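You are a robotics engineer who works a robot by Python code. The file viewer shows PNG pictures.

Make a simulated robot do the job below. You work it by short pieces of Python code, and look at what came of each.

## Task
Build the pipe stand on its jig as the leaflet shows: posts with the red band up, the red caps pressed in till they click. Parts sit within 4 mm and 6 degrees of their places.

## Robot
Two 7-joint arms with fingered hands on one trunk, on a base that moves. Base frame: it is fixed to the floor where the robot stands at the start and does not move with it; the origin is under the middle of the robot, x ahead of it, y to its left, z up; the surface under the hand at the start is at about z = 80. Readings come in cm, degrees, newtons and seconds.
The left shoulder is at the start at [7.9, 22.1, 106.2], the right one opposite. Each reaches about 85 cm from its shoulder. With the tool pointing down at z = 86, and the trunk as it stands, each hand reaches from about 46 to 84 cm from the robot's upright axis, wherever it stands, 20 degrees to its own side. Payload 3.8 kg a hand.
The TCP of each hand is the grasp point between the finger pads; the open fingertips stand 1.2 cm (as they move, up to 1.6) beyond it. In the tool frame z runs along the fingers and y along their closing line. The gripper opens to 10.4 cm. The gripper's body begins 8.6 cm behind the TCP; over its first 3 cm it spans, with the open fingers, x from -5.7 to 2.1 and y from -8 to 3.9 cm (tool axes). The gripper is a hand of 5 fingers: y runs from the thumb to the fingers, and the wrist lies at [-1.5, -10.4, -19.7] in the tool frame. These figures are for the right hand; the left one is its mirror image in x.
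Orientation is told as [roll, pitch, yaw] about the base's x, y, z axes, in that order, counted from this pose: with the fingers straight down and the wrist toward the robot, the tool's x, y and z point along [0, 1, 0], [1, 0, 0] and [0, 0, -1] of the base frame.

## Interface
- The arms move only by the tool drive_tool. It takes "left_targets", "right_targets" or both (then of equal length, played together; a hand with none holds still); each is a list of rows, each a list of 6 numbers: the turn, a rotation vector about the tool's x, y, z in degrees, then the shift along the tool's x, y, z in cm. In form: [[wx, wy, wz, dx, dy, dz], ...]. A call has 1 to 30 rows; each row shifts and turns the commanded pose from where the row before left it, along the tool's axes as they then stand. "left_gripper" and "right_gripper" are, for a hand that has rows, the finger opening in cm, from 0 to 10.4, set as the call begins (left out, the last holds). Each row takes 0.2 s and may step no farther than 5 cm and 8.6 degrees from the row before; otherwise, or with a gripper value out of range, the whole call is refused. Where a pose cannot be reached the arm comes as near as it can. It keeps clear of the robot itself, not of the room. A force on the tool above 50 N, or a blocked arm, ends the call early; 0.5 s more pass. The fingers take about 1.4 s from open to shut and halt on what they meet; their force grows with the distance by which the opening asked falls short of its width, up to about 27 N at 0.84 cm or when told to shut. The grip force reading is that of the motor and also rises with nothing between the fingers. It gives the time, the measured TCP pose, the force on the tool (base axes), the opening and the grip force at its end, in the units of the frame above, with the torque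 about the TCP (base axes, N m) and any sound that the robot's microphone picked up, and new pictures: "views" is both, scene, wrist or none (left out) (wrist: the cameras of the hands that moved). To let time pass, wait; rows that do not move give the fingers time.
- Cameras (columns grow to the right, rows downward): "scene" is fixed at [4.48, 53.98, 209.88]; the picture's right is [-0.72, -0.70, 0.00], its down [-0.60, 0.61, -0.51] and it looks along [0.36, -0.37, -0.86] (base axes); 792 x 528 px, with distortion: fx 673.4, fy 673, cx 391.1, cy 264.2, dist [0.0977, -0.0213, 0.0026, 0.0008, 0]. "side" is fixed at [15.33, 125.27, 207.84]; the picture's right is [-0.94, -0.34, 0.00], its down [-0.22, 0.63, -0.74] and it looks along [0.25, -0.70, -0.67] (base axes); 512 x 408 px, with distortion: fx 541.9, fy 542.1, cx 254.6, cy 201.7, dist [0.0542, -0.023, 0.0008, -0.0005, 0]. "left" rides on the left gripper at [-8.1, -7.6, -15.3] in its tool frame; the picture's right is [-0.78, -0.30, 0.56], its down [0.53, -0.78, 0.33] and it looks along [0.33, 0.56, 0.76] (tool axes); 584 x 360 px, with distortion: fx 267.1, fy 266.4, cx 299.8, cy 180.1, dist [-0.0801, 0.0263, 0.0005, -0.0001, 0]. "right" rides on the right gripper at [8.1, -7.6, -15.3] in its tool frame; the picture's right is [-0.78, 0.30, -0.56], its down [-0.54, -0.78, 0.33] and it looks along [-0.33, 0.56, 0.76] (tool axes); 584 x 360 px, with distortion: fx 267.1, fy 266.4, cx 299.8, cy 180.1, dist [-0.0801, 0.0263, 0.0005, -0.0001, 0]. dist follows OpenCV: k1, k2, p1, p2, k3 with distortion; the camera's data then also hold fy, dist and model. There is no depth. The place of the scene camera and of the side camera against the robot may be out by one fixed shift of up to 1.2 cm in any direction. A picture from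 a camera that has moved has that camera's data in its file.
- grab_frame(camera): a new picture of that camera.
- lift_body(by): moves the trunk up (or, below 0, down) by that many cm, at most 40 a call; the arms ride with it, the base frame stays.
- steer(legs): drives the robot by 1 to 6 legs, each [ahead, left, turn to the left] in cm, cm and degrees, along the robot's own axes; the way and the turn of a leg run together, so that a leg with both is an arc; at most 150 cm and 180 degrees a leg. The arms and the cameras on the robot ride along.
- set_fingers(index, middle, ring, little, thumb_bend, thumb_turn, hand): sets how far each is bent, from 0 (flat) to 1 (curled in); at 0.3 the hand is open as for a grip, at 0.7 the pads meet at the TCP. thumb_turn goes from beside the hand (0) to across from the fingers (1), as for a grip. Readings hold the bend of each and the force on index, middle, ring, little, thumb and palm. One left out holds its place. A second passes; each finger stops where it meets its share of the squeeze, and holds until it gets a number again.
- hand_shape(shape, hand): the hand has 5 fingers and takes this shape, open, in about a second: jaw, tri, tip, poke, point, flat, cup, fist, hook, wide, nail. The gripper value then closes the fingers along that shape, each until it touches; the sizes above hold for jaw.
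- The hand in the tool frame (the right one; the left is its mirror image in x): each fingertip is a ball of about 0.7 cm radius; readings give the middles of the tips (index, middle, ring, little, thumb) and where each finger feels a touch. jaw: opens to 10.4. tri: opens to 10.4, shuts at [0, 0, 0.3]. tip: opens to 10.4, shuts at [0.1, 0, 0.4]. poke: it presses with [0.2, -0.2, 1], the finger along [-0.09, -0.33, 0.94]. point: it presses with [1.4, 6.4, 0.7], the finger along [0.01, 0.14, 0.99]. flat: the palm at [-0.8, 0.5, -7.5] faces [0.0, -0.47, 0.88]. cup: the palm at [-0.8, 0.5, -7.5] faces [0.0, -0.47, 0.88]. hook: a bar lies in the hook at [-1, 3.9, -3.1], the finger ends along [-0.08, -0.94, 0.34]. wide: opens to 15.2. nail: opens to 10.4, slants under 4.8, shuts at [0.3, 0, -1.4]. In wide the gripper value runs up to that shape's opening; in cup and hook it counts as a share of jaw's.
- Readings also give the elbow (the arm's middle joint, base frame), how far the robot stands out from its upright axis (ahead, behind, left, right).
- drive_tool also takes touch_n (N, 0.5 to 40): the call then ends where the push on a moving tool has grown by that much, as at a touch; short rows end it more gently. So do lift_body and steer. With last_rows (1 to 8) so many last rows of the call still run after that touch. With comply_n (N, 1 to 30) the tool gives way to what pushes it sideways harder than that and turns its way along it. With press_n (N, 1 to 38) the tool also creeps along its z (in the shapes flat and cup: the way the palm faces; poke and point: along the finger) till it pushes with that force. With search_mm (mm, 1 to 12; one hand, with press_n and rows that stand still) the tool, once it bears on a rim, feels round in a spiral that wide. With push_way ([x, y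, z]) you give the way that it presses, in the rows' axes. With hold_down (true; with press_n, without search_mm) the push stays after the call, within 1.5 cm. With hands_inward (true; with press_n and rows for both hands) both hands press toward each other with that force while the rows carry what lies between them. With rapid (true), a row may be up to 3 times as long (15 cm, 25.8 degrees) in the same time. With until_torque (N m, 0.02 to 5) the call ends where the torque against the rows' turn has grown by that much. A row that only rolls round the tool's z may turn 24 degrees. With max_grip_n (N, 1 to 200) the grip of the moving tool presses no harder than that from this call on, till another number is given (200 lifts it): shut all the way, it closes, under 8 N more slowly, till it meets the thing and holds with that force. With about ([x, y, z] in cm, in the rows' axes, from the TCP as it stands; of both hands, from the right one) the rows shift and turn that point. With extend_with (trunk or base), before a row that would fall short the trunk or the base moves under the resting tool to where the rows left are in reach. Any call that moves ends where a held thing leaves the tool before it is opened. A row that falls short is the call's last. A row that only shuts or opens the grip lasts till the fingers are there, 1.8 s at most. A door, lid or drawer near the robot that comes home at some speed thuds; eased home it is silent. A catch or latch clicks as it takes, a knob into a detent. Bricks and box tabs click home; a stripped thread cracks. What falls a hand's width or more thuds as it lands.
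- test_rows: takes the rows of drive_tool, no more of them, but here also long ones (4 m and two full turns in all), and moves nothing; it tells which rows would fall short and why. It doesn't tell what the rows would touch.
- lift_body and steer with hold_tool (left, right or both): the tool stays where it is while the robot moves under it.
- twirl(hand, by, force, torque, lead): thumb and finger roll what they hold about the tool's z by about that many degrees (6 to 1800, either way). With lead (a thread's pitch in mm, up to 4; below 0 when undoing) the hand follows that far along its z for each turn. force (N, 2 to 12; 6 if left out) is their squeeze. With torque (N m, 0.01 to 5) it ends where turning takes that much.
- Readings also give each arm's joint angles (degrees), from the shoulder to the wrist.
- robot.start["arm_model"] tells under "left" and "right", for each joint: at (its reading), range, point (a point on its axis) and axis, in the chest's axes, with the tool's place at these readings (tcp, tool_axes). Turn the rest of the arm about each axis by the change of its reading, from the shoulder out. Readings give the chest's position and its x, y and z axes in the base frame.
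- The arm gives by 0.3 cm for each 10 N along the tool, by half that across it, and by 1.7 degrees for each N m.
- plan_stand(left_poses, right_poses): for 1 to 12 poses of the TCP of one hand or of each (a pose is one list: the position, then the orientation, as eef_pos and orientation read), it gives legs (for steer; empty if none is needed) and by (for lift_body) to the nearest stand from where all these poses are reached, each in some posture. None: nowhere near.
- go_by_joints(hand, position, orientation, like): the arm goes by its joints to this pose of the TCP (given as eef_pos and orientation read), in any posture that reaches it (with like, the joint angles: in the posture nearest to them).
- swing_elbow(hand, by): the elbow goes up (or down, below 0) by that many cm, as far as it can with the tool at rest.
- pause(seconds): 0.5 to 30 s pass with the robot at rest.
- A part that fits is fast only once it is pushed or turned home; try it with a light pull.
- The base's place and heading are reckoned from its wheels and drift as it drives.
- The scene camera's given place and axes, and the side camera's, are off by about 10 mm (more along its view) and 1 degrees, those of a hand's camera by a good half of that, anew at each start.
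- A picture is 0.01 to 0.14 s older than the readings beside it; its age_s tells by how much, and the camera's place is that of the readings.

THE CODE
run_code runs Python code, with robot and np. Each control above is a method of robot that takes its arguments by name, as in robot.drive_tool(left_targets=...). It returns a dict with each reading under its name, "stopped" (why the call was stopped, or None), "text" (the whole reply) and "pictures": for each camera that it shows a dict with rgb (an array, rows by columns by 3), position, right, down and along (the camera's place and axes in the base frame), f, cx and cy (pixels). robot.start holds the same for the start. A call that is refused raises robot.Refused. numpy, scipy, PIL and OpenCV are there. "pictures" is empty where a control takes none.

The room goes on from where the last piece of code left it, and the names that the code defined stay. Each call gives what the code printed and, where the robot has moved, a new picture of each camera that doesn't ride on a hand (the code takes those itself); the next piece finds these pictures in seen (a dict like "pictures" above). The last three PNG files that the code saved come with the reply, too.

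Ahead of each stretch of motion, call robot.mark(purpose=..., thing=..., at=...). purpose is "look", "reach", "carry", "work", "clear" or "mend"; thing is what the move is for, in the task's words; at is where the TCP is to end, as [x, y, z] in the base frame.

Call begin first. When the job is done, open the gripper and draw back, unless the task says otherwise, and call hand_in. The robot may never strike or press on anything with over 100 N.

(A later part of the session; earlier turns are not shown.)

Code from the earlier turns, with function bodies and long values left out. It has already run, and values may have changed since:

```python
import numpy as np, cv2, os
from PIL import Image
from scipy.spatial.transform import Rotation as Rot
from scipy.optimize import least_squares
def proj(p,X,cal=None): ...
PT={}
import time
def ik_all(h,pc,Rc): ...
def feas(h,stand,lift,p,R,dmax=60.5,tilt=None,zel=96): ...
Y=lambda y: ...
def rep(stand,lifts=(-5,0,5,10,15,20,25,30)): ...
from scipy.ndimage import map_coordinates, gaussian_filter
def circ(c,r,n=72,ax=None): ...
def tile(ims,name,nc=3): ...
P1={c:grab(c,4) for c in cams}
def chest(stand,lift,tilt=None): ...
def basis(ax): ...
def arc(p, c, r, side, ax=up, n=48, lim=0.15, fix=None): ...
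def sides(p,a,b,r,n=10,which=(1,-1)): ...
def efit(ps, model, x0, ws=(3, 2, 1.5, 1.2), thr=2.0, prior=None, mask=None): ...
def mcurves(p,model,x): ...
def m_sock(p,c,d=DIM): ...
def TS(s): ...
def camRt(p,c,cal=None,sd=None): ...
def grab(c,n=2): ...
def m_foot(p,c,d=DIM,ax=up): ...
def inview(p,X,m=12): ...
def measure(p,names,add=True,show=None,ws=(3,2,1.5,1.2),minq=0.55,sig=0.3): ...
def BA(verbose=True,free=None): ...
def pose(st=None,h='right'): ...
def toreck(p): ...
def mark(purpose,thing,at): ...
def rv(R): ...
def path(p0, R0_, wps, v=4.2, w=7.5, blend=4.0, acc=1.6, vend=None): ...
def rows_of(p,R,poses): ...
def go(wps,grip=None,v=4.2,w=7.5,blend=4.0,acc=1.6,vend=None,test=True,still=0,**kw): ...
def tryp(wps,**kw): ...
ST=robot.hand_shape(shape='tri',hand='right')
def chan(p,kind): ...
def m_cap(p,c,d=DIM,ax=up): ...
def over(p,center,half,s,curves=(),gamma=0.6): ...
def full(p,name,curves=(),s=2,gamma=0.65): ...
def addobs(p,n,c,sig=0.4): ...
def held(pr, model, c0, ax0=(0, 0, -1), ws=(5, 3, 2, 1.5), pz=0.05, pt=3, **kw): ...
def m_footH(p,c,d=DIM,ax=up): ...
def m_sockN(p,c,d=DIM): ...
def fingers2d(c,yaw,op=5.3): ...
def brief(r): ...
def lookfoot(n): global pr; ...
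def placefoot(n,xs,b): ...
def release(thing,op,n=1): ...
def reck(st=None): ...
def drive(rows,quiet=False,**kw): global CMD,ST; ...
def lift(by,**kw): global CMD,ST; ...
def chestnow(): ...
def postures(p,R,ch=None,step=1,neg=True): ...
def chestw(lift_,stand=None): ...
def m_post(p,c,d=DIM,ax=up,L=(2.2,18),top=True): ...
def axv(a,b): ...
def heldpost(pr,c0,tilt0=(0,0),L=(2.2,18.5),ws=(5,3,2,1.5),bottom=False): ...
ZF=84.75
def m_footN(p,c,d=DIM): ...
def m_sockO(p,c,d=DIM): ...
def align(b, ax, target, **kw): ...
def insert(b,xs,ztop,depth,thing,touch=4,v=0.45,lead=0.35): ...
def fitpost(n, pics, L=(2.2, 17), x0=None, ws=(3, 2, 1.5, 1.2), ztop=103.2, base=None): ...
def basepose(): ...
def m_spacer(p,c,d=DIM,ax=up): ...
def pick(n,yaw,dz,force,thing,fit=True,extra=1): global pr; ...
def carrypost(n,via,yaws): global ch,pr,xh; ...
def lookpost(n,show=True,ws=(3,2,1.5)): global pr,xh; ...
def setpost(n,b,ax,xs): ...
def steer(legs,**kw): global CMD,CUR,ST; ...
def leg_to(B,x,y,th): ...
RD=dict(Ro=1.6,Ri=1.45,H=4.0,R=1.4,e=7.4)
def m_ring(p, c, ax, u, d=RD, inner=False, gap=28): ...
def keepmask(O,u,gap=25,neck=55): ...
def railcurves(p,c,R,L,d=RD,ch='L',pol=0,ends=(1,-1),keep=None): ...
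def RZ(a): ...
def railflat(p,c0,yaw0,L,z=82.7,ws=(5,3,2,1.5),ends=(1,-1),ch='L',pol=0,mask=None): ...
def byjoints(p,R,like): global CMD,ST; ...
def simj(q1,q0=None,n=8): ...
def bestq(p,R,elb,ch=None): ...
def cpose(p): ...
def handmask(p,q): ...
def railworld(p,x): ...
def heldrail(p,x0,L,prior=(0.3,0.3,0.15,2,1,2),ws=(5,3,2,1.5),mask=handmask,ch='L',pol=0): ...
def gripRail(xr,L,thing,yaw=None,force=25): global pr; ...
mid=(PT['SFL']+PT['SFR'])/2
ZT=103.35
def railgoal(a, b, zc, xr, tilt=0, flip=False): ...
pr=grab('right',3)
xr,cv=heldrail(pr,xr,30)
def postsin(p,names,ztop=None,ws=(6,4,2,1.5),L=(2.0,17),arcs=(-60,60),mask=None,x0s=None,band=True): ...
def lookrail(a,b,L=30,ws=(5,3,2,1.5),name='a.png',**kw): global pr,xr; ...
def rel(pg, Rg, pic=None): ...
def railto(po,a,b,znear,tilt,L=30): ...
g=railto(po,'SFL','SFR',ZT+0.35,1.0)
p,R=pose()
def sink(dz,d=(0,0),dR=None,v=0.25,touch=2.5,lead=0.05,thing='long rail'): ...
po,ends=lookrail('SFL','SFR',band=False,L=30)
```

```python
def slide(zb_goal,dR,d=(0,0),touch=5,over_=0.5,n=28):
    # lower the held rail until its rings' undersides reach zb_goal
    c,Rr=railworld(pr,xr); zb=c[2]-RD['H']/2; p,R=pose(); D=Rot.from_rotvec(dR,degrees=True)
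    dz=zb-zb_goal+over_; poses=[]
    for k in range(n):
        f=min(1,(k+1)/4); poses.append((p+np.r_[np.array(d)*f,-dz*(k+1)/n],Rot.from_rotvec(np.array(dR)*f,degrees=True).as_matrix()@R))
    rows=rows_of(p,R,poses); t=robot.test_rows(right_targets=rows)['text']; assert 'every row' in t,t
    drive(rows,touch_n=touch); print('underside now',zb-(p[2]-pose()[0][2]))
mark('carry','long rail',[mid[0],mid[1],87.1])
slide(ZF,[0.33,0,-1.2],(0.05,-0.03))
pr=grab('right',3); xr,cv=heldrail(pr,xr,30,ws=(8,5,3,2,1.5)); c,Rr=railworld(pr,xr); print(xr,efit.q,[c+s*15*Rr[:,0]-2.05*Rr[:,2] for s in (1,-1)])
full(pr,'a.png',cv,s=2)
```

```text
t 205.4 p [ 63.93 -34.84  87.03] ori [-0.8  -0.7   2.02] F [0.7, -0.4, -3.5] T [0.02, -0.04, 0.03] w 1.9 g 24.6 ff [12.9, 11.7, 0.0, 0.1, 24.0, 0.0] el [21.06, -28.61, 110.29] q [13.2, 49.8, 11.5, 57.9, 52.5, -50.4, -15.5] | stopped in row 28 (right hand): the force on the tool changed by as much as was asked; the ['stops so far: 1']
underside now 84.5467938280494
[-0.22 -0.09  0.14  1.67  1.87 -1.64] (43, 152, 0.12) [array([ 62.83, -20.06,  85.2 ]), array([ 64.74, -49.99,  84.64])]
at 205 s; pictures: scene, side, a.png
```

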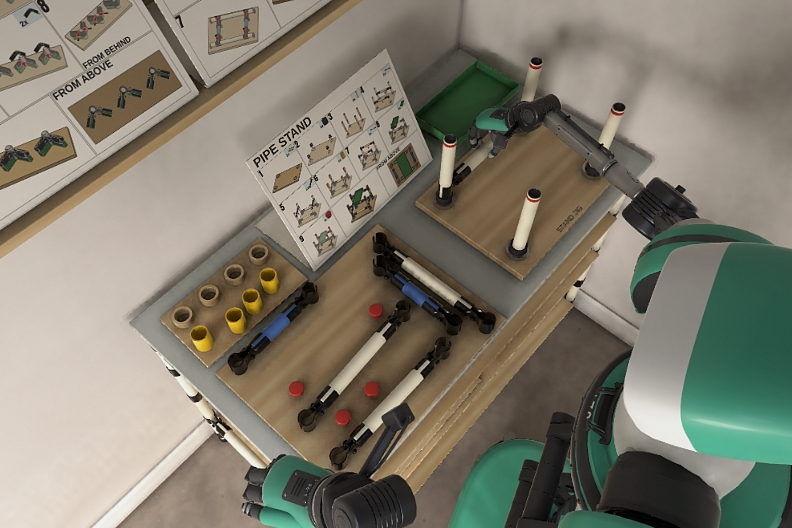

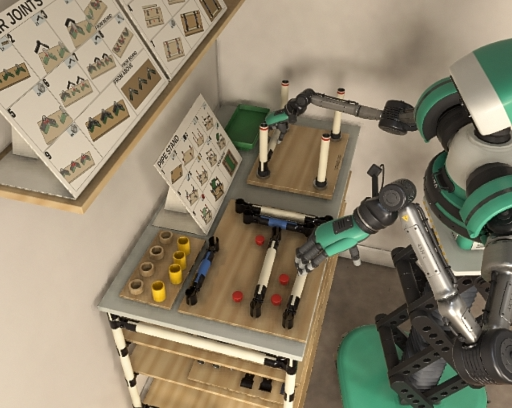

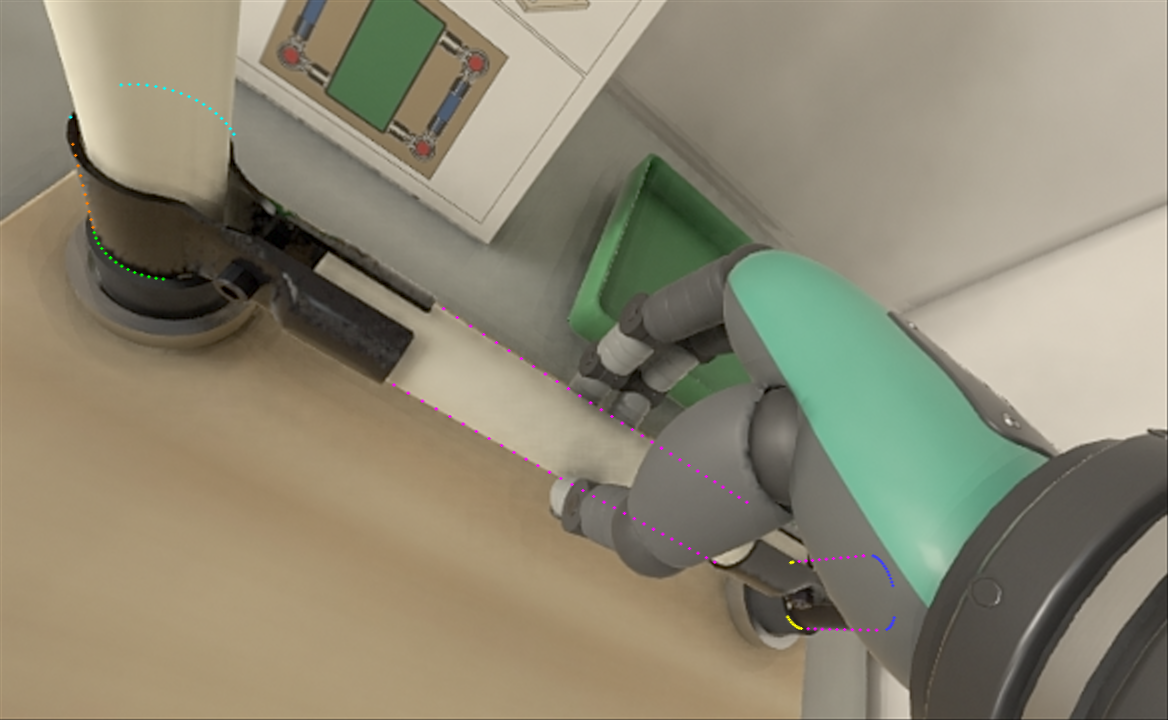

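```python
p,R=pose()
W2=np.array([47.05,22.65,95.9])
wps=[(np.r_[p[:2],110],None),(np.array([53,-5,110]),Y(5)),(np.array([W2[0],W2[1],95]),Y(W2[2]-90)),(np.array([W2[0],W2[1],89]),None)]
t=tryp(wps,v=4.5,blend=3.5,acc=1.2); assert 'every row' in t
release('long rail',4.6,2)
mark('reach','long rail',[W2[0],W2[1],83.1])
go(wps,v=4.5,blend=3.5,acc=1.2)
pr=grab('right',3); ps=grab('scene',3); pd=grab('side',3)
x,cv=railflat(pr,W2[:2],W2[2],30,z=82.75,ws=(7,4,2,1.5),mask=handmask); print(x,efit.q); full(pr,'a.png',cv,s=1.6)
def railref(p,a,b,zc,L):
    u=PT[a]-PT[b]; c=np.r_[((PT[a]+PT[b])/2)[:2],zc]
    return [m[0][0] for m in railcurves(p,c,RZ(np.degrees(np.arctan2(u[1],u[0]))),L)[0]]
JC=np.r_[(PT['SFL']+PT['SNR'])[:2]/2,92]
Image.fromarray(over(ps,JC,(115,110),5,railref(ps,'SFL','SFR',ZF+2.05,30))).save('b.png')
```

```text
24 every row is in reach
t 213.1 p [47.22 22.84 89.05] ori [-0.2   0.1   6.02] F [0.0, 0.4, 0.0] T [0.03, 0.0, -0.03] w 4.55 g 0.1 ff [0.0, 0.1, 0.1, 0.1, 0.0, 0.0] el [25.02, -10.39, 104.73] q [33.6, 17.7, -50.4, 94.5, 2.3, -85.4, 63.5] |  ['stops so far: 1']
   meas-cmd [ 0.26  0.35 -0.2  -0.3  -0.12  0.12]
[47.18 22.53 96.79] (94, 151, 0.19)
at 213 s; pictures: scene, side, a.png, b.png
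```

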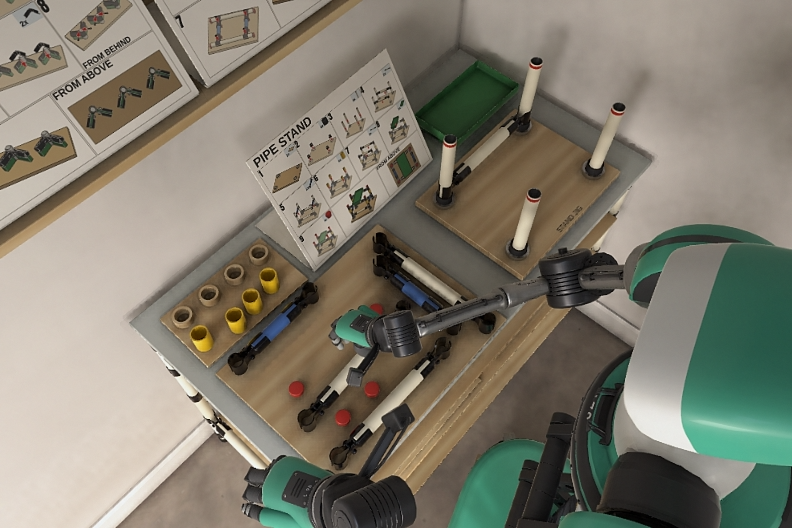

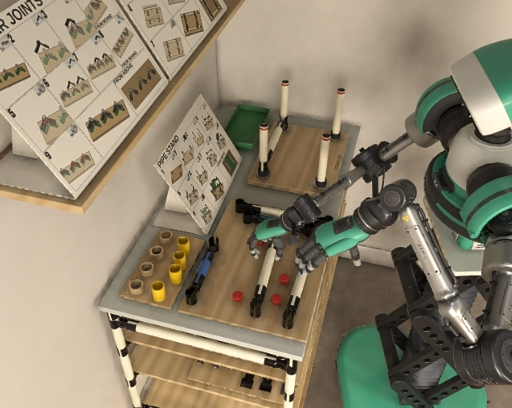

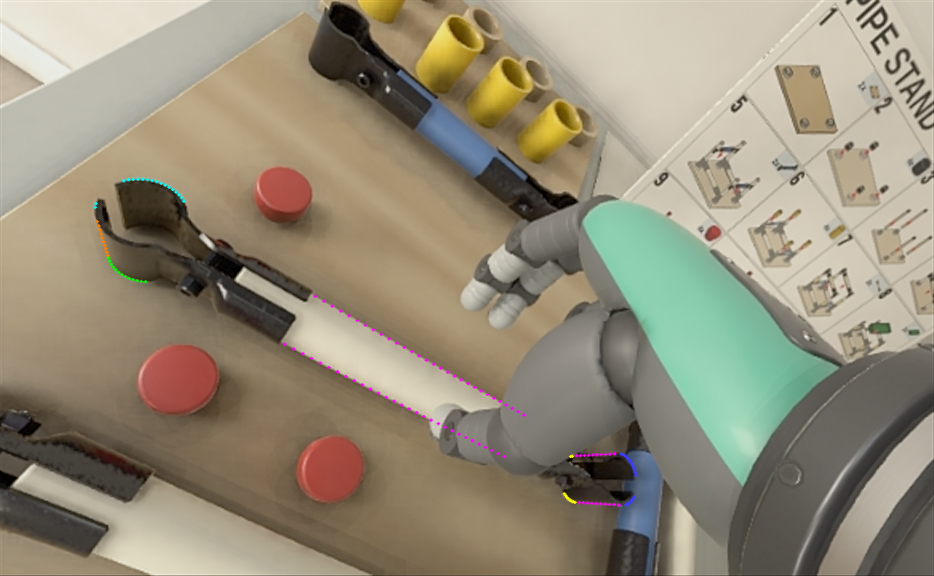

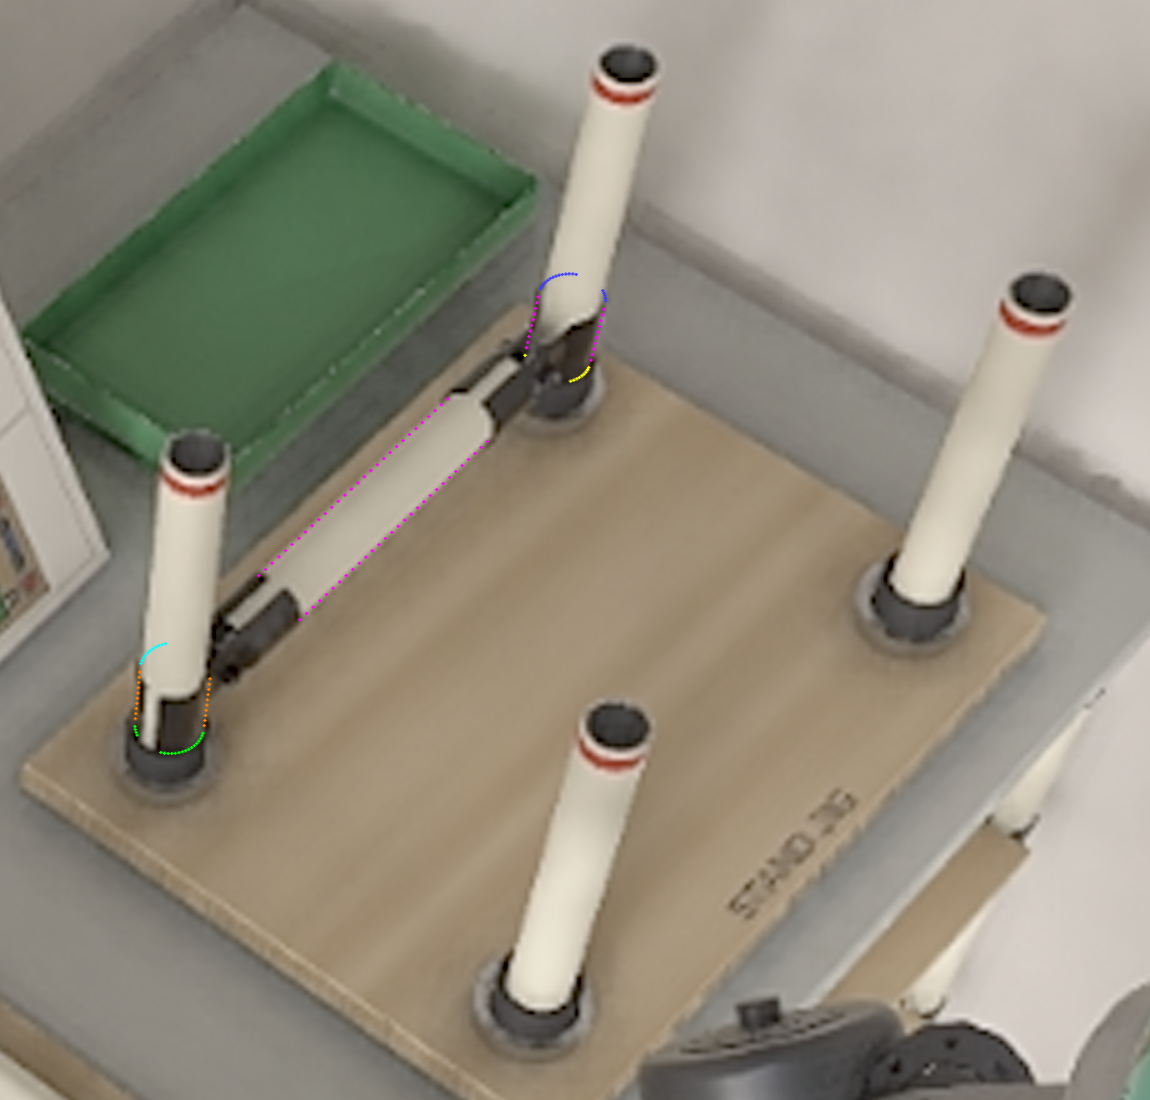

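```python
xr,cv=gripRail(x,30,'long rail')
p,R=pose(); ph,Rh=railgoal(PT['SNL'],PT['SNR'],ZT+1.6+2.05,xr,0.5)
wps=[(p+[0,0,9],None),(np.array([49,2,110.5]),None),(ph+[1.5,3,3],Rh),(ph,None)]
t=tryp(wps,v=3.6,blend=4,acc=1.2,vend=0.7); assert 'every row' in t
mid=(PT['SNL']+PT['SNR'])/2; mark('carry','long rail',[mid[0],mid[1],87.1])
go(wps,v=3.6,blend=4,acc=1.2,vend=0.7,still=1)
po,ends=lookrail('SNL','SNR',ws=(9,6,4,2,1.5))
```

```text
t 214.5 p [47.21 22.3  83.11] ori [ 0.1  -0.1   6.42] F [0.0, 0.4, 0.2] T [-0.02, 0.0, 0.0] w 4.55 g 0.0 ff [0.0, 0.1, 0.0, 0.0, 0.0, 0.1] el [23.7, -10.9, 103.38] q [30.0, 17.6, -51.9, 88.1, -0.9, -76.3, 65.7] |  ['stops so far: 1']
   meas-cmd [ 0.3   0.09 -0.17 -0.2  -0.21 -0.24]
t 216.2 p [47.19 22.31 83.12] ori [ 0.1  -0.2   6.42] F [1.2, -1.7, 0.0] T [0.01, 0.0, 0.04] w 2.08 g 25.1 ff [12.7, 12.3, 0.1, 0.1, 24.0, 0.0] el [23.7, -10.9, 103.38] q [30.0, 17.6, -51.9, 88.2, -0.9, -76.4, 65.8] |  ['stops so far: 1']
   meas-cmd [ 0.28  0.1  -0.16 -0.19 -0.31 -0.24]
[[0.87, 1.77, 0.4], [-0.89, 1.85, 0.4], [-2.5, -0.74, -5.97], [-3.62, -0.64, -6.57], [0.01, -1.92, 0.32]]
rail in tool [ 0.28  0.03  0.36  0.15 -0.05 -0.35] [ 0.27  0.03  0.4   0.17 -0.19 -0.28] (82, 152, 0.1)
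25 every row is in reach
t 221.9 p [ 43.12 -36.63 107.33] ori [-0.3  -0.1   3.52] F [-0.1, -0.4, -4.2] T [-0.02, 0.0, 0.01] w 1.91 g 25.0 ff [11.5, 11.8, 0.1, 0.0, 22.9, 0.0] el [7.52, -30.23, 106.42] q [-18.7, 36.2, 67.7, 115.1, 55.6, -95.4, -13.0] |  ['stops so far: 1']
   meas-cmd [ 0.02  0.06 -0.07 -0.18 -0.24 -0.04]
rail in tool [ 0.19 -0.02  0.48 -1.92 -1.33 -1.07] (58, 150, 0.13)
 post SNL [ 41.83 -21.25] off [-0.24  0.01] tilt [-0.03 -0.03] (79, 86, 0.1)
 post SNR [ 43.7  -51.07] off [-0.25  0.15] tilt [ 0.03 -0.15] (62, 86, 0.1)
 ring over SNL [ 41.91 -21.42 104.27] shift needed [-0.09  0.17]
 ring over SNR [ 44.32 -51.31 105.11] shift needed [-0.62  0.24]
 ring axis tilt [-2.23  1.42] post gap 29.879181370080683
at 222 s; pictures: scene, side, a.png
```

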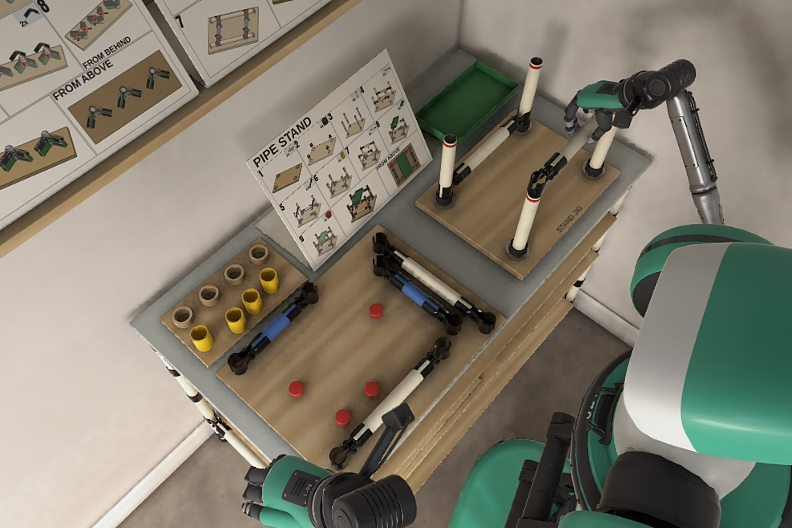

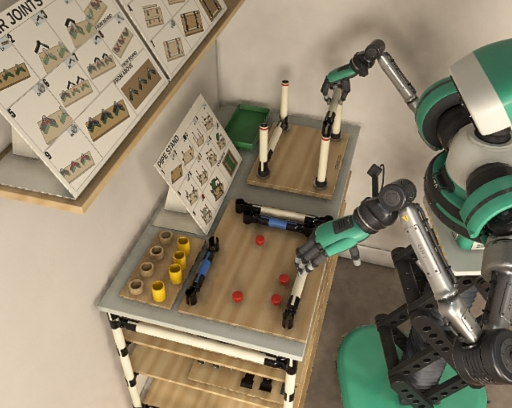

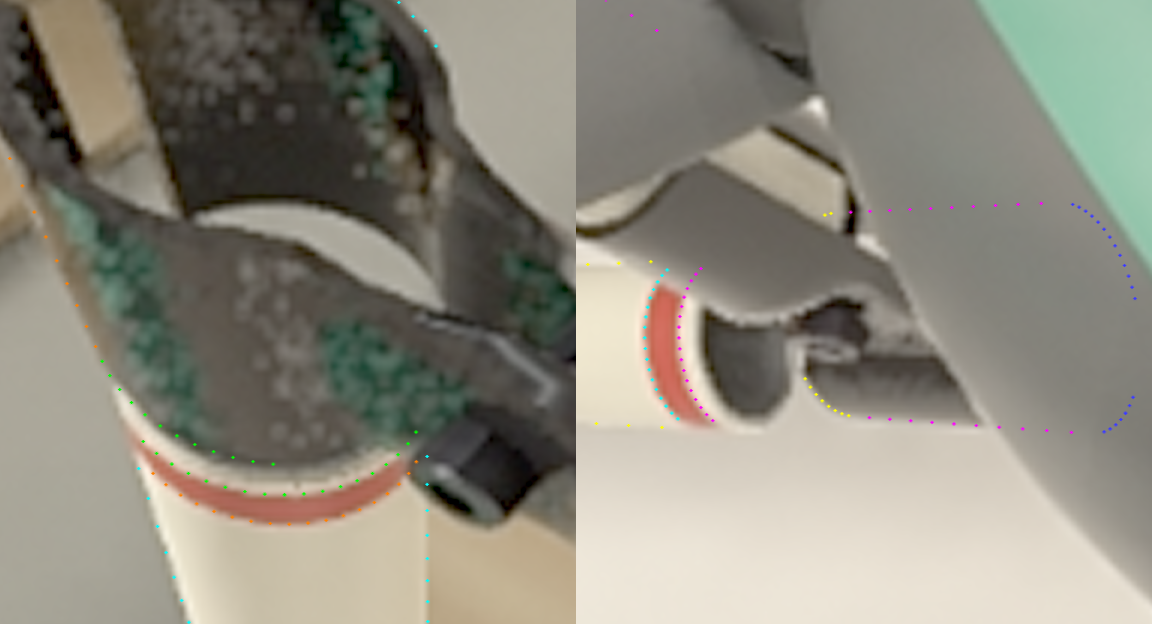

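```python
x_,cv=heldrail(pr,xr,30,ws=(3,2,1.5,1.2)); print(x_,efit.q)
tile([over(pr,(95,105),(75,75),5.5,cv,gamma=0.5),over(pr,(395,295),(60,60),6.9,cv,gamma=0.5)],'a.png')
ps=grab('scene',3); c,Rr=railworld(pr,x_)
Image.fromarray(over(ps,c,(60,55),7,[m[0][0] for m in railcurves(ps,c,Rr,30)[0]]+[circ(np.r_[po[n][:2],ZT],1.4,24) for n in ('SNL','SNR')])).save('b.png')
```

```text
[ 0.21 -0.02  0.48 -1.97 -1.37 -1.05] (59, 150, 0.12)
at 222 s; pictures: a.png, b.png
```

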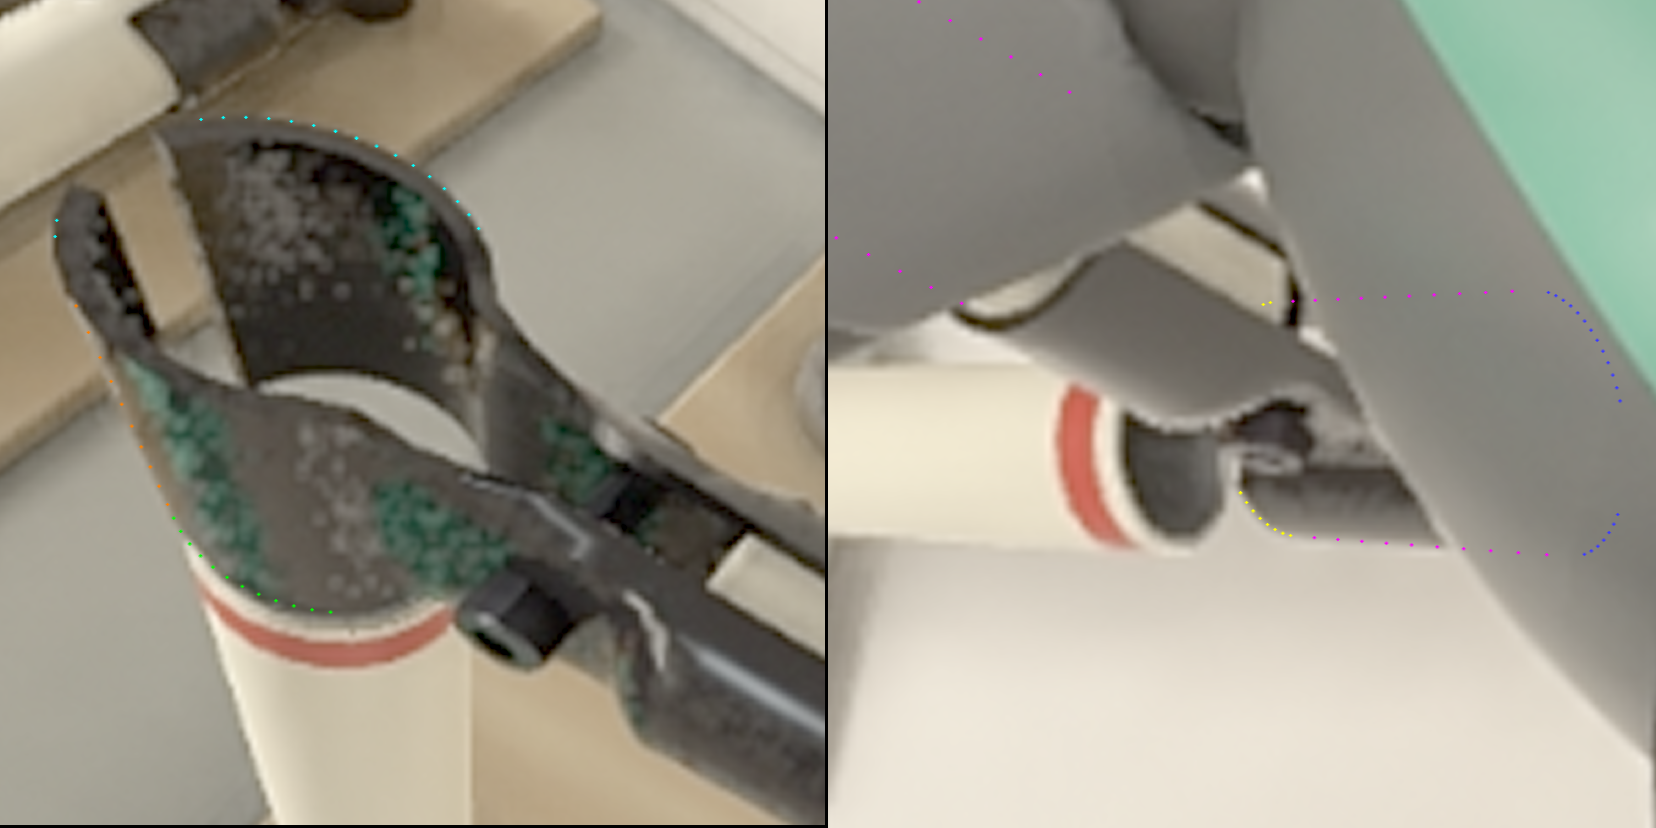

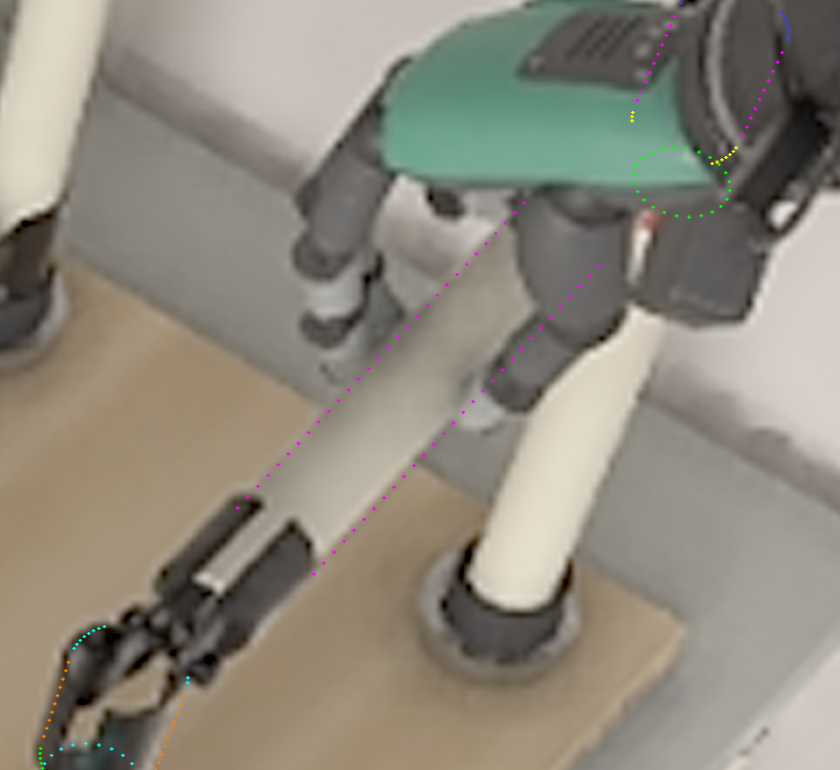

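```python
def efit(ps,model,x0,ws=(3,2,1.5,1.2),thr=2.0,prior=None,mask=None,xp=None):
    if isinstance(ps,dict): ps=[ps]
    x=np.array(x0,float); x00=x.copy() if xp is None else np.array(xp,float); KR=36
    for w in ws:
        dat=[]
        for p in ps:
            E=[];Ns=[];Ws=[]
            for (X,T,O),ch_,pol in model(p,x):
                q=proj(p,X); tg=proj(p,X+0.01*T)-q; n=np.c_[tg[:,1],-tg[:,0]]; n/=np.linalg.norm(n,axis=1)[:,None]+1e-12
                n*=np.sign(((proj(p,X+0.01*O)-q)*n).sum(1))[:,None]
                s=np.arange(-w-.5,w+.51,0.1); S=q[:,None]+s[None,:,None]*n[:,None]
                pf=map_coordinates(chan(p,ch_),[S[...,1],S[...,0]],order=3,mode='nearest',prefilter=False)
                g=(pf[:,10:]-pf[:,:-10]); g=g*pol if pol else np.abs(g); sm=s[5:-5]
                k=g.argmax(1); gm=g.max(1); H,W=p['rgb'].shape[:2]
                ok=(k>0)&(k<len(sm)-1)&(gm>thr)&(q[:,0]>2)&(q[:,0]<W-3)&(q[:,1]>2)&(q[:,1]<H-3)
                if mask is not None and p['cam']=='right': ok&=mask(p,q)
                E.append(q+sm[k][:,None]*n); Ns.append(n); Ws.append(ok*np.minimum(1,gm/(4*thr)))
            dat.append((p,np.vstack(E),np.vstack(Ns),np.concatenate(Ws)))
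        def res(x):
            r=[((proj(p,np.vstack([m[0][0] for m in model(p,x)]))-E)*N).sum(1)*W for p,E,N,W in dat]
            r.append(np.tile((x-x00)/(np.array(prior) if prior is not None else 10.)/np.sqrt(KR)*0.5,KR))
            return np.concatenate(r)
        s=least_squares(res,x,loss='cauchy',f_scale=0.35 if w<4 else 1.0); x=s.x
    r=s.fun[:-len(x)*KR]; W=np.concatenate([d[3] for d in dat])
    efit.q=(int(((np.abs(r)<0.5*W)&(W>0)).sum()),len(W),round(float(np.median(np.abs(r[W>0]/W[W>0]))),2) if (W>0).any() else None)
    return x
def m_ring(p,c,ax,u,d=RD):
    t=c+d['H']/2*ax; b=c-d['H']/2*ax
    return [(arc(p,t,d['Ro'],'far',ax,56),'L',1),(arc(p,b,d['Ro'],'near',ax,56),'L',1),(sides(p,t-0.3*ax,b+0.3*ax,d['Ro'],10),'L',1)]
XP=None
def heldrail(p,x0,L,prior=(0.15,0.15,0.08,0.8,1.5,2),ws=(5,3,2,1.5),mask=handmask,ch='L',pol=0):
    x=np.array(x0,float); xp=x.copy() if XP is None else XP
    for w in (ws[:-2],ws[-2:]):
        if not len(w): continue
        keep=railcurves(p,*railworld(p,x),L)[1]
        mod=lambda q,x:railcurves(q,*railworld(p,x),L,keep=keep,ch=ch,pol=pol)[0]
        x=efit(p,mod,x,ws=w,mask=mask,prior=prior,xp=xp)
    return x,mcurves(p,mod,x)
XP=np.array([0.27,0.0,0.4,0.17,-0.19,-0.28])
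xr=np.array([0.21,-0.02,0.45,0,-1.3,-1.0])
po,ends=lookrail('SNL','SNR')
g=railto(po,'SNL','SNR',ZT+0.4,1.1); p,R=pose(); print(g[0]-p,rv(g[1]@R.T))
go([g],v=0.2,acc=0.1,w=0.35,still=2)
po,ends=lookrail('SNL','SNR')
```

```text
rail in tool [ 0.21 -0.01  0.49 -1.28 -1.49 -1.03] (55, 150, 0.26)
 post SNL [ 41.83 -21.25] off [-0.24  0.  ] tilt [-0.03 -0.03] (79, 86, 0.1)
 post SNR [ 43.7  -51.07] off [-0.26  0.14] tilt [ 0.03 -0.17] (62, 86, 0.1)
 ring over SNL [ 41.91 -21.41 104.23] shift needed [-0.08  0.16]
 ring over SNR [ 44.3  -51.3  105.14] shift needed [-0.6   0.23]
 ring axis tilt [-1.61  1.63] post gap 29.88062760011845
[-0.27  0.17 -0.65] [ 0.55  1.51 -1.01]
t 223.7 p [ 42.88 -36.42 106.66] ori [0.5  1.3  2.52] F [0.1, -0.1, -3.4] T [0.01, 0.02, -0.04] w 1.91 g 25.0 ff [11.7, 12.0, 0.0, 0.0, 23.1, 0.0] el [7.37, -30.15, 107.14] q [-18.9, 36.1, 67.1, 114.8, 55.1, -96.0, -11.7] |  ['stops so far: 1']
   meas-cmd [ 0.06  0.1  -0.09 -0.   -0.32 -0.04]
rail in tool [ 0.26 -0.01  0.49 -1.66 -1.67 -0.04] (67, 150, 0.19)
 post SNL [ 41.88 -21.24] off [-0.19  0.01] tilt [-0.12  0.01] (78, 86, 0.09)
 post SNR [ 43.78 -51.15] off [-0.18  0.07] tilt [ 0.01 -0.16] (40, 86, 0.1)
 ring over SNL [ 42.14 -21.13 103.75] shift needed [-0.26 -0.11]
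 ring over SNR [ 43.51 -51.09 104.35] shift needed [ 0.27 -0.05]
 ring axis tilt [-0.53  1.12] post gap 29.96236708287853
at 224 s; pictures: scene, side, a.png
```

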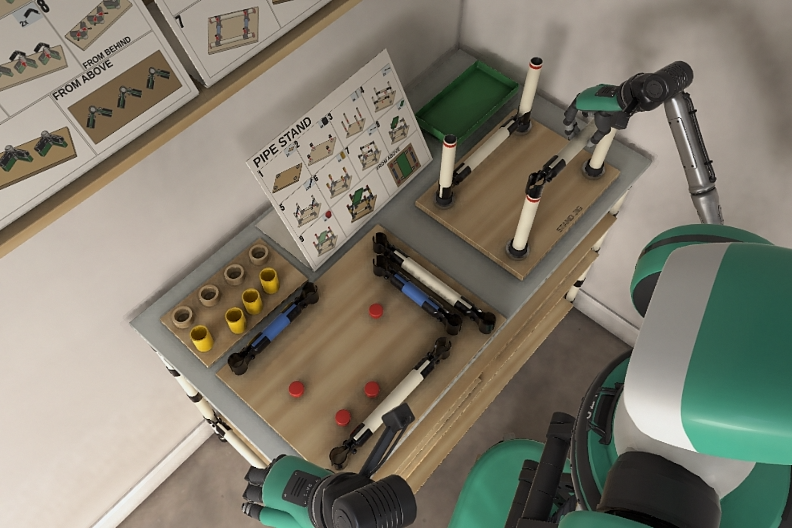

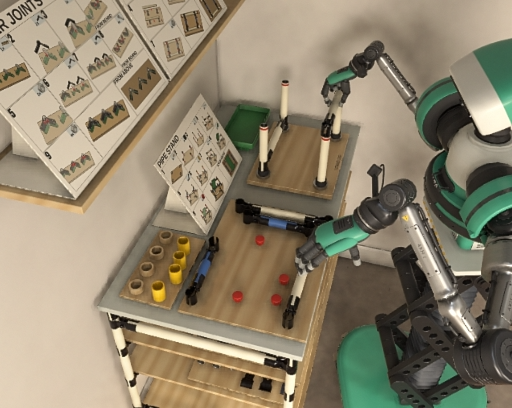

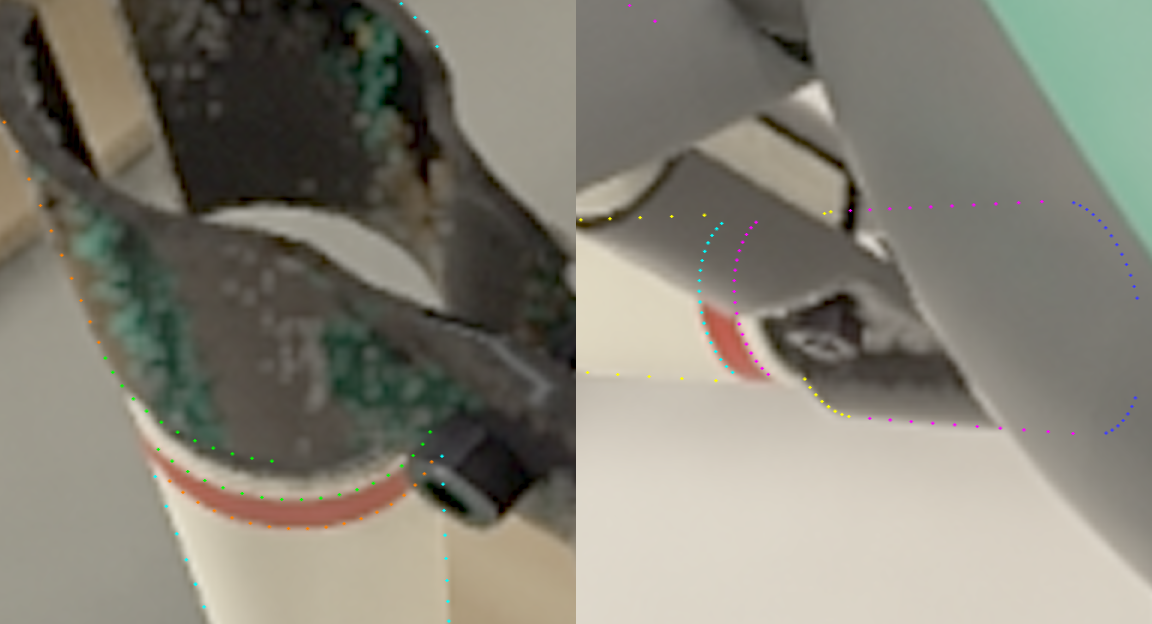

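```python
for k in range(3):
    drive([[0]*6],quiet=True); q=grab('right',1); x_,_=heldrail(q,xr,30,ws=(5,3,2,1.5)); print(ST['t'],x_,ST['right_fingertips'][:2],ST['right_fingertips'][4],ST['right_finger forces'])
po,ends=lookrail('SNL','SNR')
```

```text
224.0 [ 0.25 -0.01  0.5  -1.58 -1.76 -0.07] [[0.92, 1.67, 0.39], [-0.98, 1.64, 0.35]] [0.01, -1.92, 0.32] [11.7, 12.0, 0.0, 0.0, 23.1, 0.0]
224.3 [ 0.25 -0.01  0.49 -1.54 -1.78 -0.06] [[0.92, 1.67, 0.39], [-0.98, 1.64, 0.35]] [0.01, -1.92, 0.32] [11.8, 12.0, 0.0, 0.0, 23.2, 0.1]
224.6 [ 0.24 -0.01  0.49 -1.49 -1.74 -0.07] [[0.92, 1.67, 0.39], [-0.98, 1.64, 0.35]] [0.01, -1.92, 0.32] [11.7, 12.0, 0.0, 0.1, 23.2, 0.1]
rail in tool [ 0.24 -0.01  0.49 -1.46 -1.75 -0.06] (66, 150, 0.2)
 post SNL [ 41.88 -21.24] off [-0.18  0.01] tilt [-0.11  0.  ] (77, 86, 0.09)
 post SNR [ 43.78 -51.13] off [-0.17  0.08] tilt [ 0.03 -0.15] (40, 86, 0.11)
 ring over SNL [ 42.14 -21.14 103.73] shift needed [-0.25 -0.1 ]
 ring over SNR [ 43.51 -51.1  104.37] shift needed [ 0.27 -0.03]
 ring axis tilt [-0.33  1.2 ] post gap 29.955712868002916
at 225 s; pictures: scene, side, a.png
```

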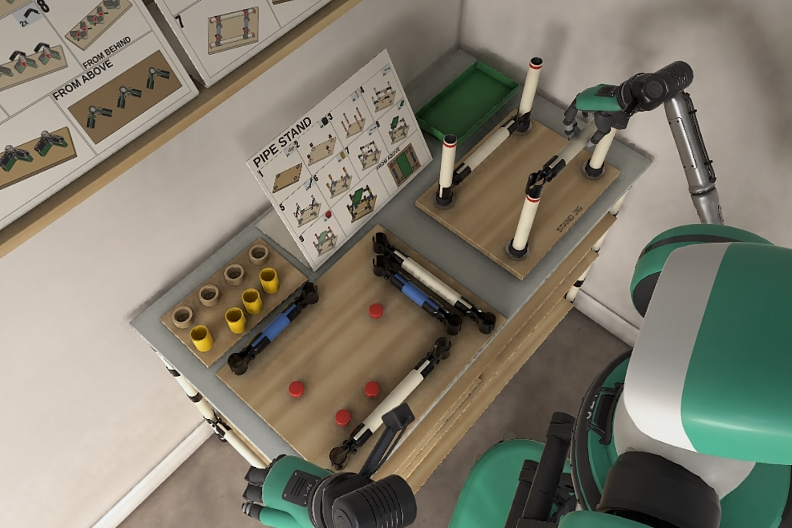

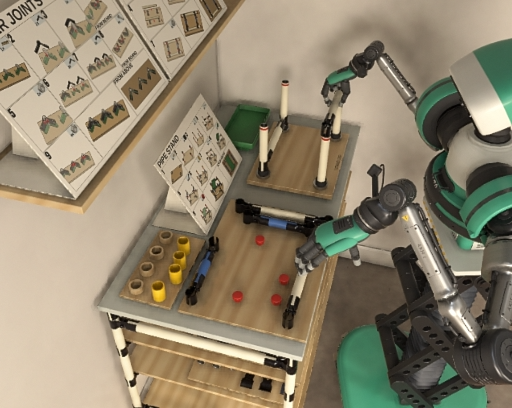

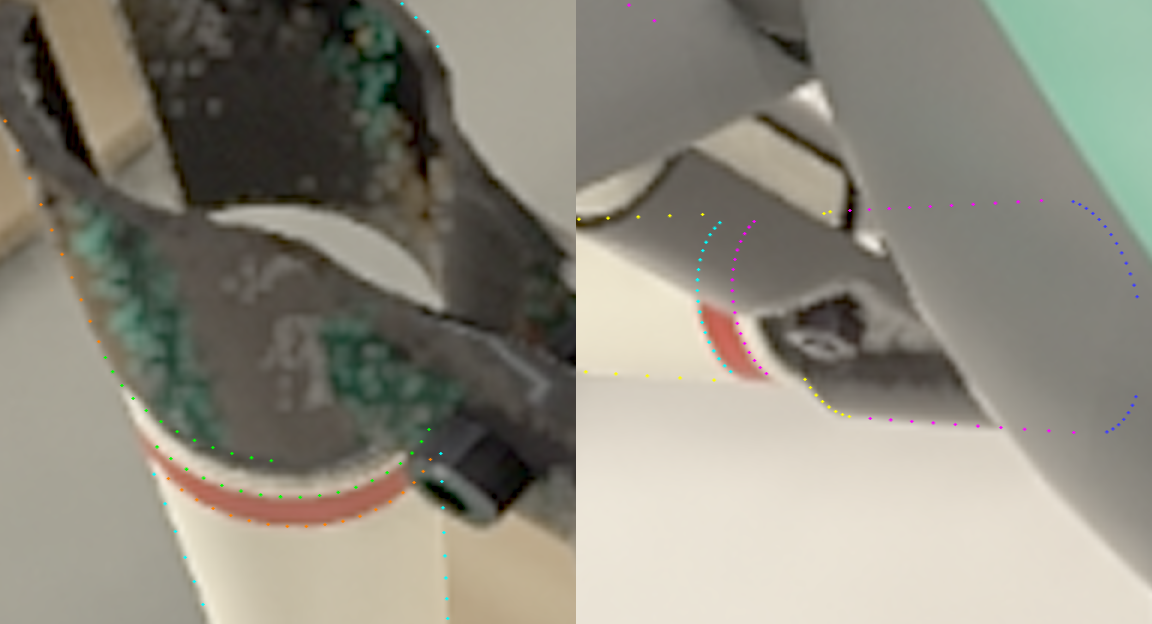

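```python
def errs(po,ends,a,b): return [po[n][:2]-e[:2] for n,e in zip((a,b),ends)]
def corr(po,ends,a,b):
    e=errs(po,ends,a,b); u=(ends[0]-ends[1])[:2]; L=np.linalg.norm(u); u/=L; n=np.array([-u[1],u[0]])
    return (e[0]+e[1])/2,np.degrees((e[0]-e[1])@n/L)
def nudge(d,dyaw,dz=0):
    p,R=pose(); go([(p+np.r_[d,dz],RZ(dyaw)@R)],v=0.12,acc=0.06,w=0.3,still=1)
d,dy=corr(po,ends,'SNL','SNR'); print(d,dy)
nudge(d,dy)
po,ends=lookrail('SNL','SNR',name='b.png')
if max(np.linalg.norm(e) for e in errs(po,ends,'SNL','SNR'))<0.22:
    d,dy=corr(po,ends,'SNL','SNR'); sink(2.0,d,[0,0,dy])
    po,ends=lookrail('SNL','SNR',band=False)
```

```text
[ 0.01 -0.06] 0.9994050922621249
t 225.9 p [ 42.93 -36.57 106.65] ori [0.6  1.3  3.42] F [-0.7, -0.6, -4.1] T [-0.01, -0.02, 0.01] w 1.91 g 24.8 ff [11.7, 12.0, 0.1, 0.1, 23.2, 0.0] el [7.29, -30.47, 106.79] q [-18.9, 36.4, 67.3, 114.1, 55.8, -96.1, -12.8] |  ['stops so far: 1']
   meas-cmd [ 0.1   0.02 -0.1   0.1  -0.32 -0.14]
rail in tool [ 0.28 -0.01  0.52 -1.85 -1.84  0.1 ] (74, 151, 0.18)
 post SNL [ 41.85 -21.31] off [-0.22 -0.05] tilt [ 0.03 -0.07] (76, 86, 0.1)
 post SNR [ 43.72 -51.15] off [-0.23  0.06] tilt [ 0.13 -0.07] (45, 86, 0.12)
 ring over SNL [ 41.89 -21.36 103.71] shift needed [-0.05  0.05]
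 ring over SNR [ 43.7  -51.29 104.34] shift needed [0.02 0.14]
 ring axis tilt [-0.54  1.18] post gap 29.907326475355006
t 228.4 p [ 43.08 -36.43 104.74] ori [0.6  1.4  3.42] F [-0.5, 0.1, -4.3] T [0.01, 0.01, 0.01] w 1.91 g 25.0 ff [11.8, 11.9, 0.1, 0.1, 23.2, 0.0] el [6.78, -30.07, 106.31] q [-19.4, 34.1, 65.8, 113.9, 54.6, -93.6, -14.0] |  ['stops so far: 1']
   meas-cmd [ 0.27  0.07 -0.01  0.09 -0.22 -0.28]
sank 1.9100000000000108
rail in tool [ 0.26 -0.01  0.5  -1.93 -1.88  0.  ] (71, 151, 0.2)
 post SNL [ 42.07 -21.16] off [0.01 0.09] tilt [0.33 0.17] (43, 50, 0.1)
 post SNR [ 43.88 -51.25] off [-0.08 -0.04] tilt [ 0.14 -0.58] (26, 50, 0.1)
 ring over SNL [ 42.05 -21.17 101.74] shift needed [0.02 0.01]
 ring over SNR [ 43.92 -51.11 102.4 ] shift needed [-0.04 -0.15]
 ring axis tilt [-0.69  1.22] post gap 30.144797233706132
at 228 s; pictures: scene, side, b.png, a.png
```

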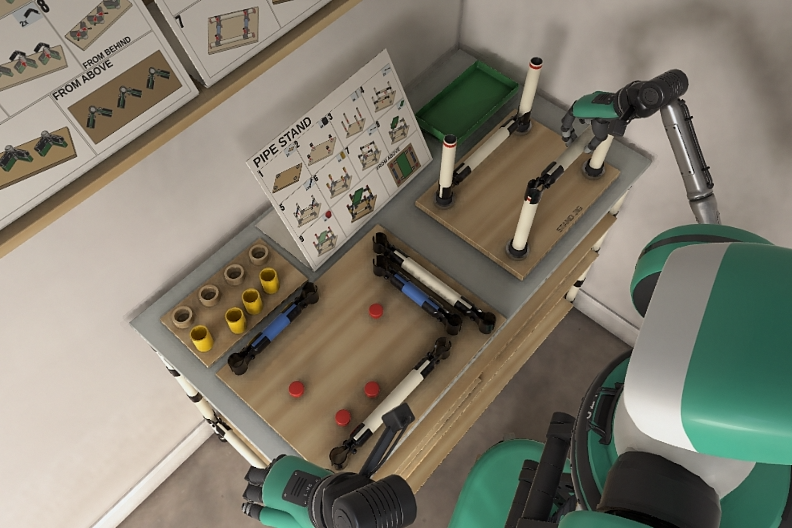

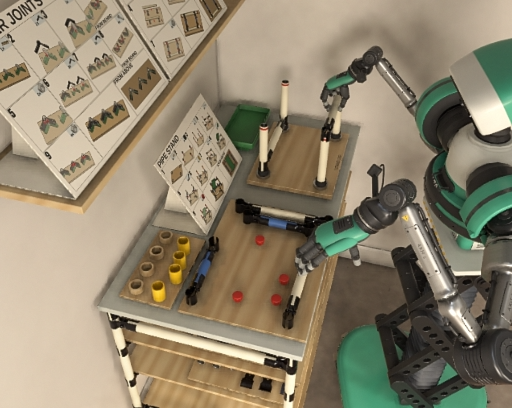

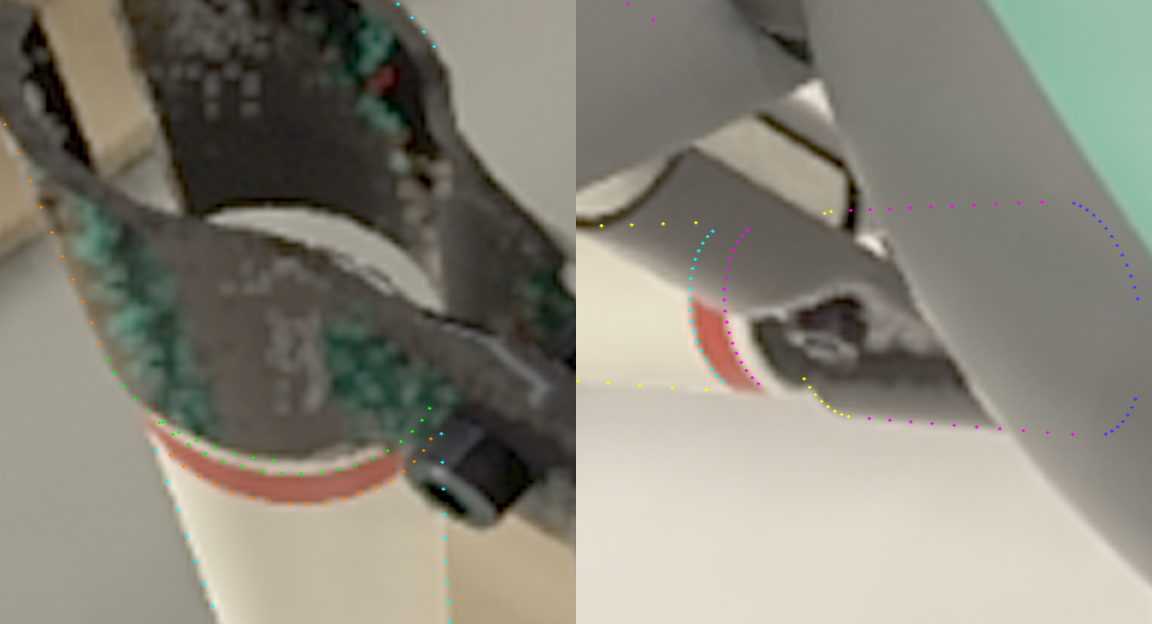

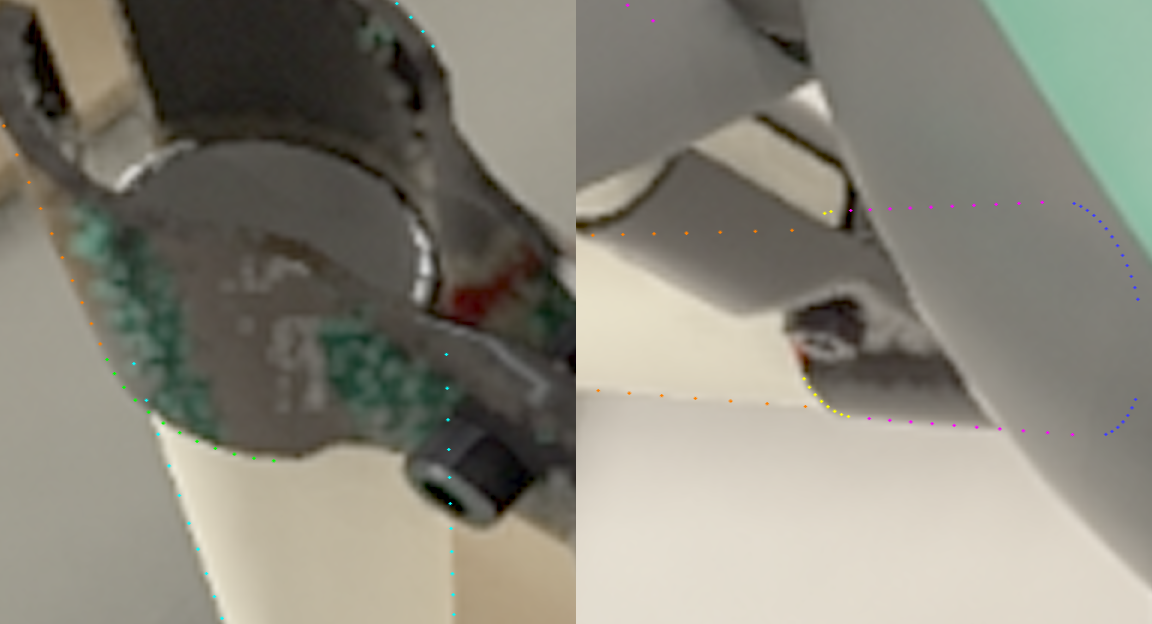

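```python
slide(ZF,[1.15,0.6,0],(-0.1,0.0),touch=5)
pr=grab('right',3); full(pr,'a.png',s=1.5)
p1=P1['right']
for n,c0,y0,L in (('B2',(49.9,2.9),2.7,21),('W4',(49.75,-1.6),3.8,30)):
    x,cv=railflat(p1,c0,y0,L,z=82.75,ws=(4,3,2,1.5),ch='B',pol=-1); print(n,x,efit.q)
```

```text
t 236.4 p [ 42.97 -36.46  87.51] ori [1.4  2.2  3.42] F [0.8, 0.1, -2.9] T [0.0, 0.03, 0.0] w 1.86 g 25.1 ff [12.8, 12.0, 0.0, 0.1, 23.3, 0.1] el [3.26, -25.14, 102.79] q [-21.4, 21.7, 54.5, 101.1, 48.4, -71.2, -26.3] | stopped in row 28 (right hand): the force on the tool changed by as much as was asked; the ['stops so far: 1']
underside now 84.83633253421459
B2 [49.93  2.85  2.69] (76, 112, 0.2)
W4 [49.68 -1.71  4.02] (128, 150, 0.12)
at 236 s; pictures: scene, side, a.png
```

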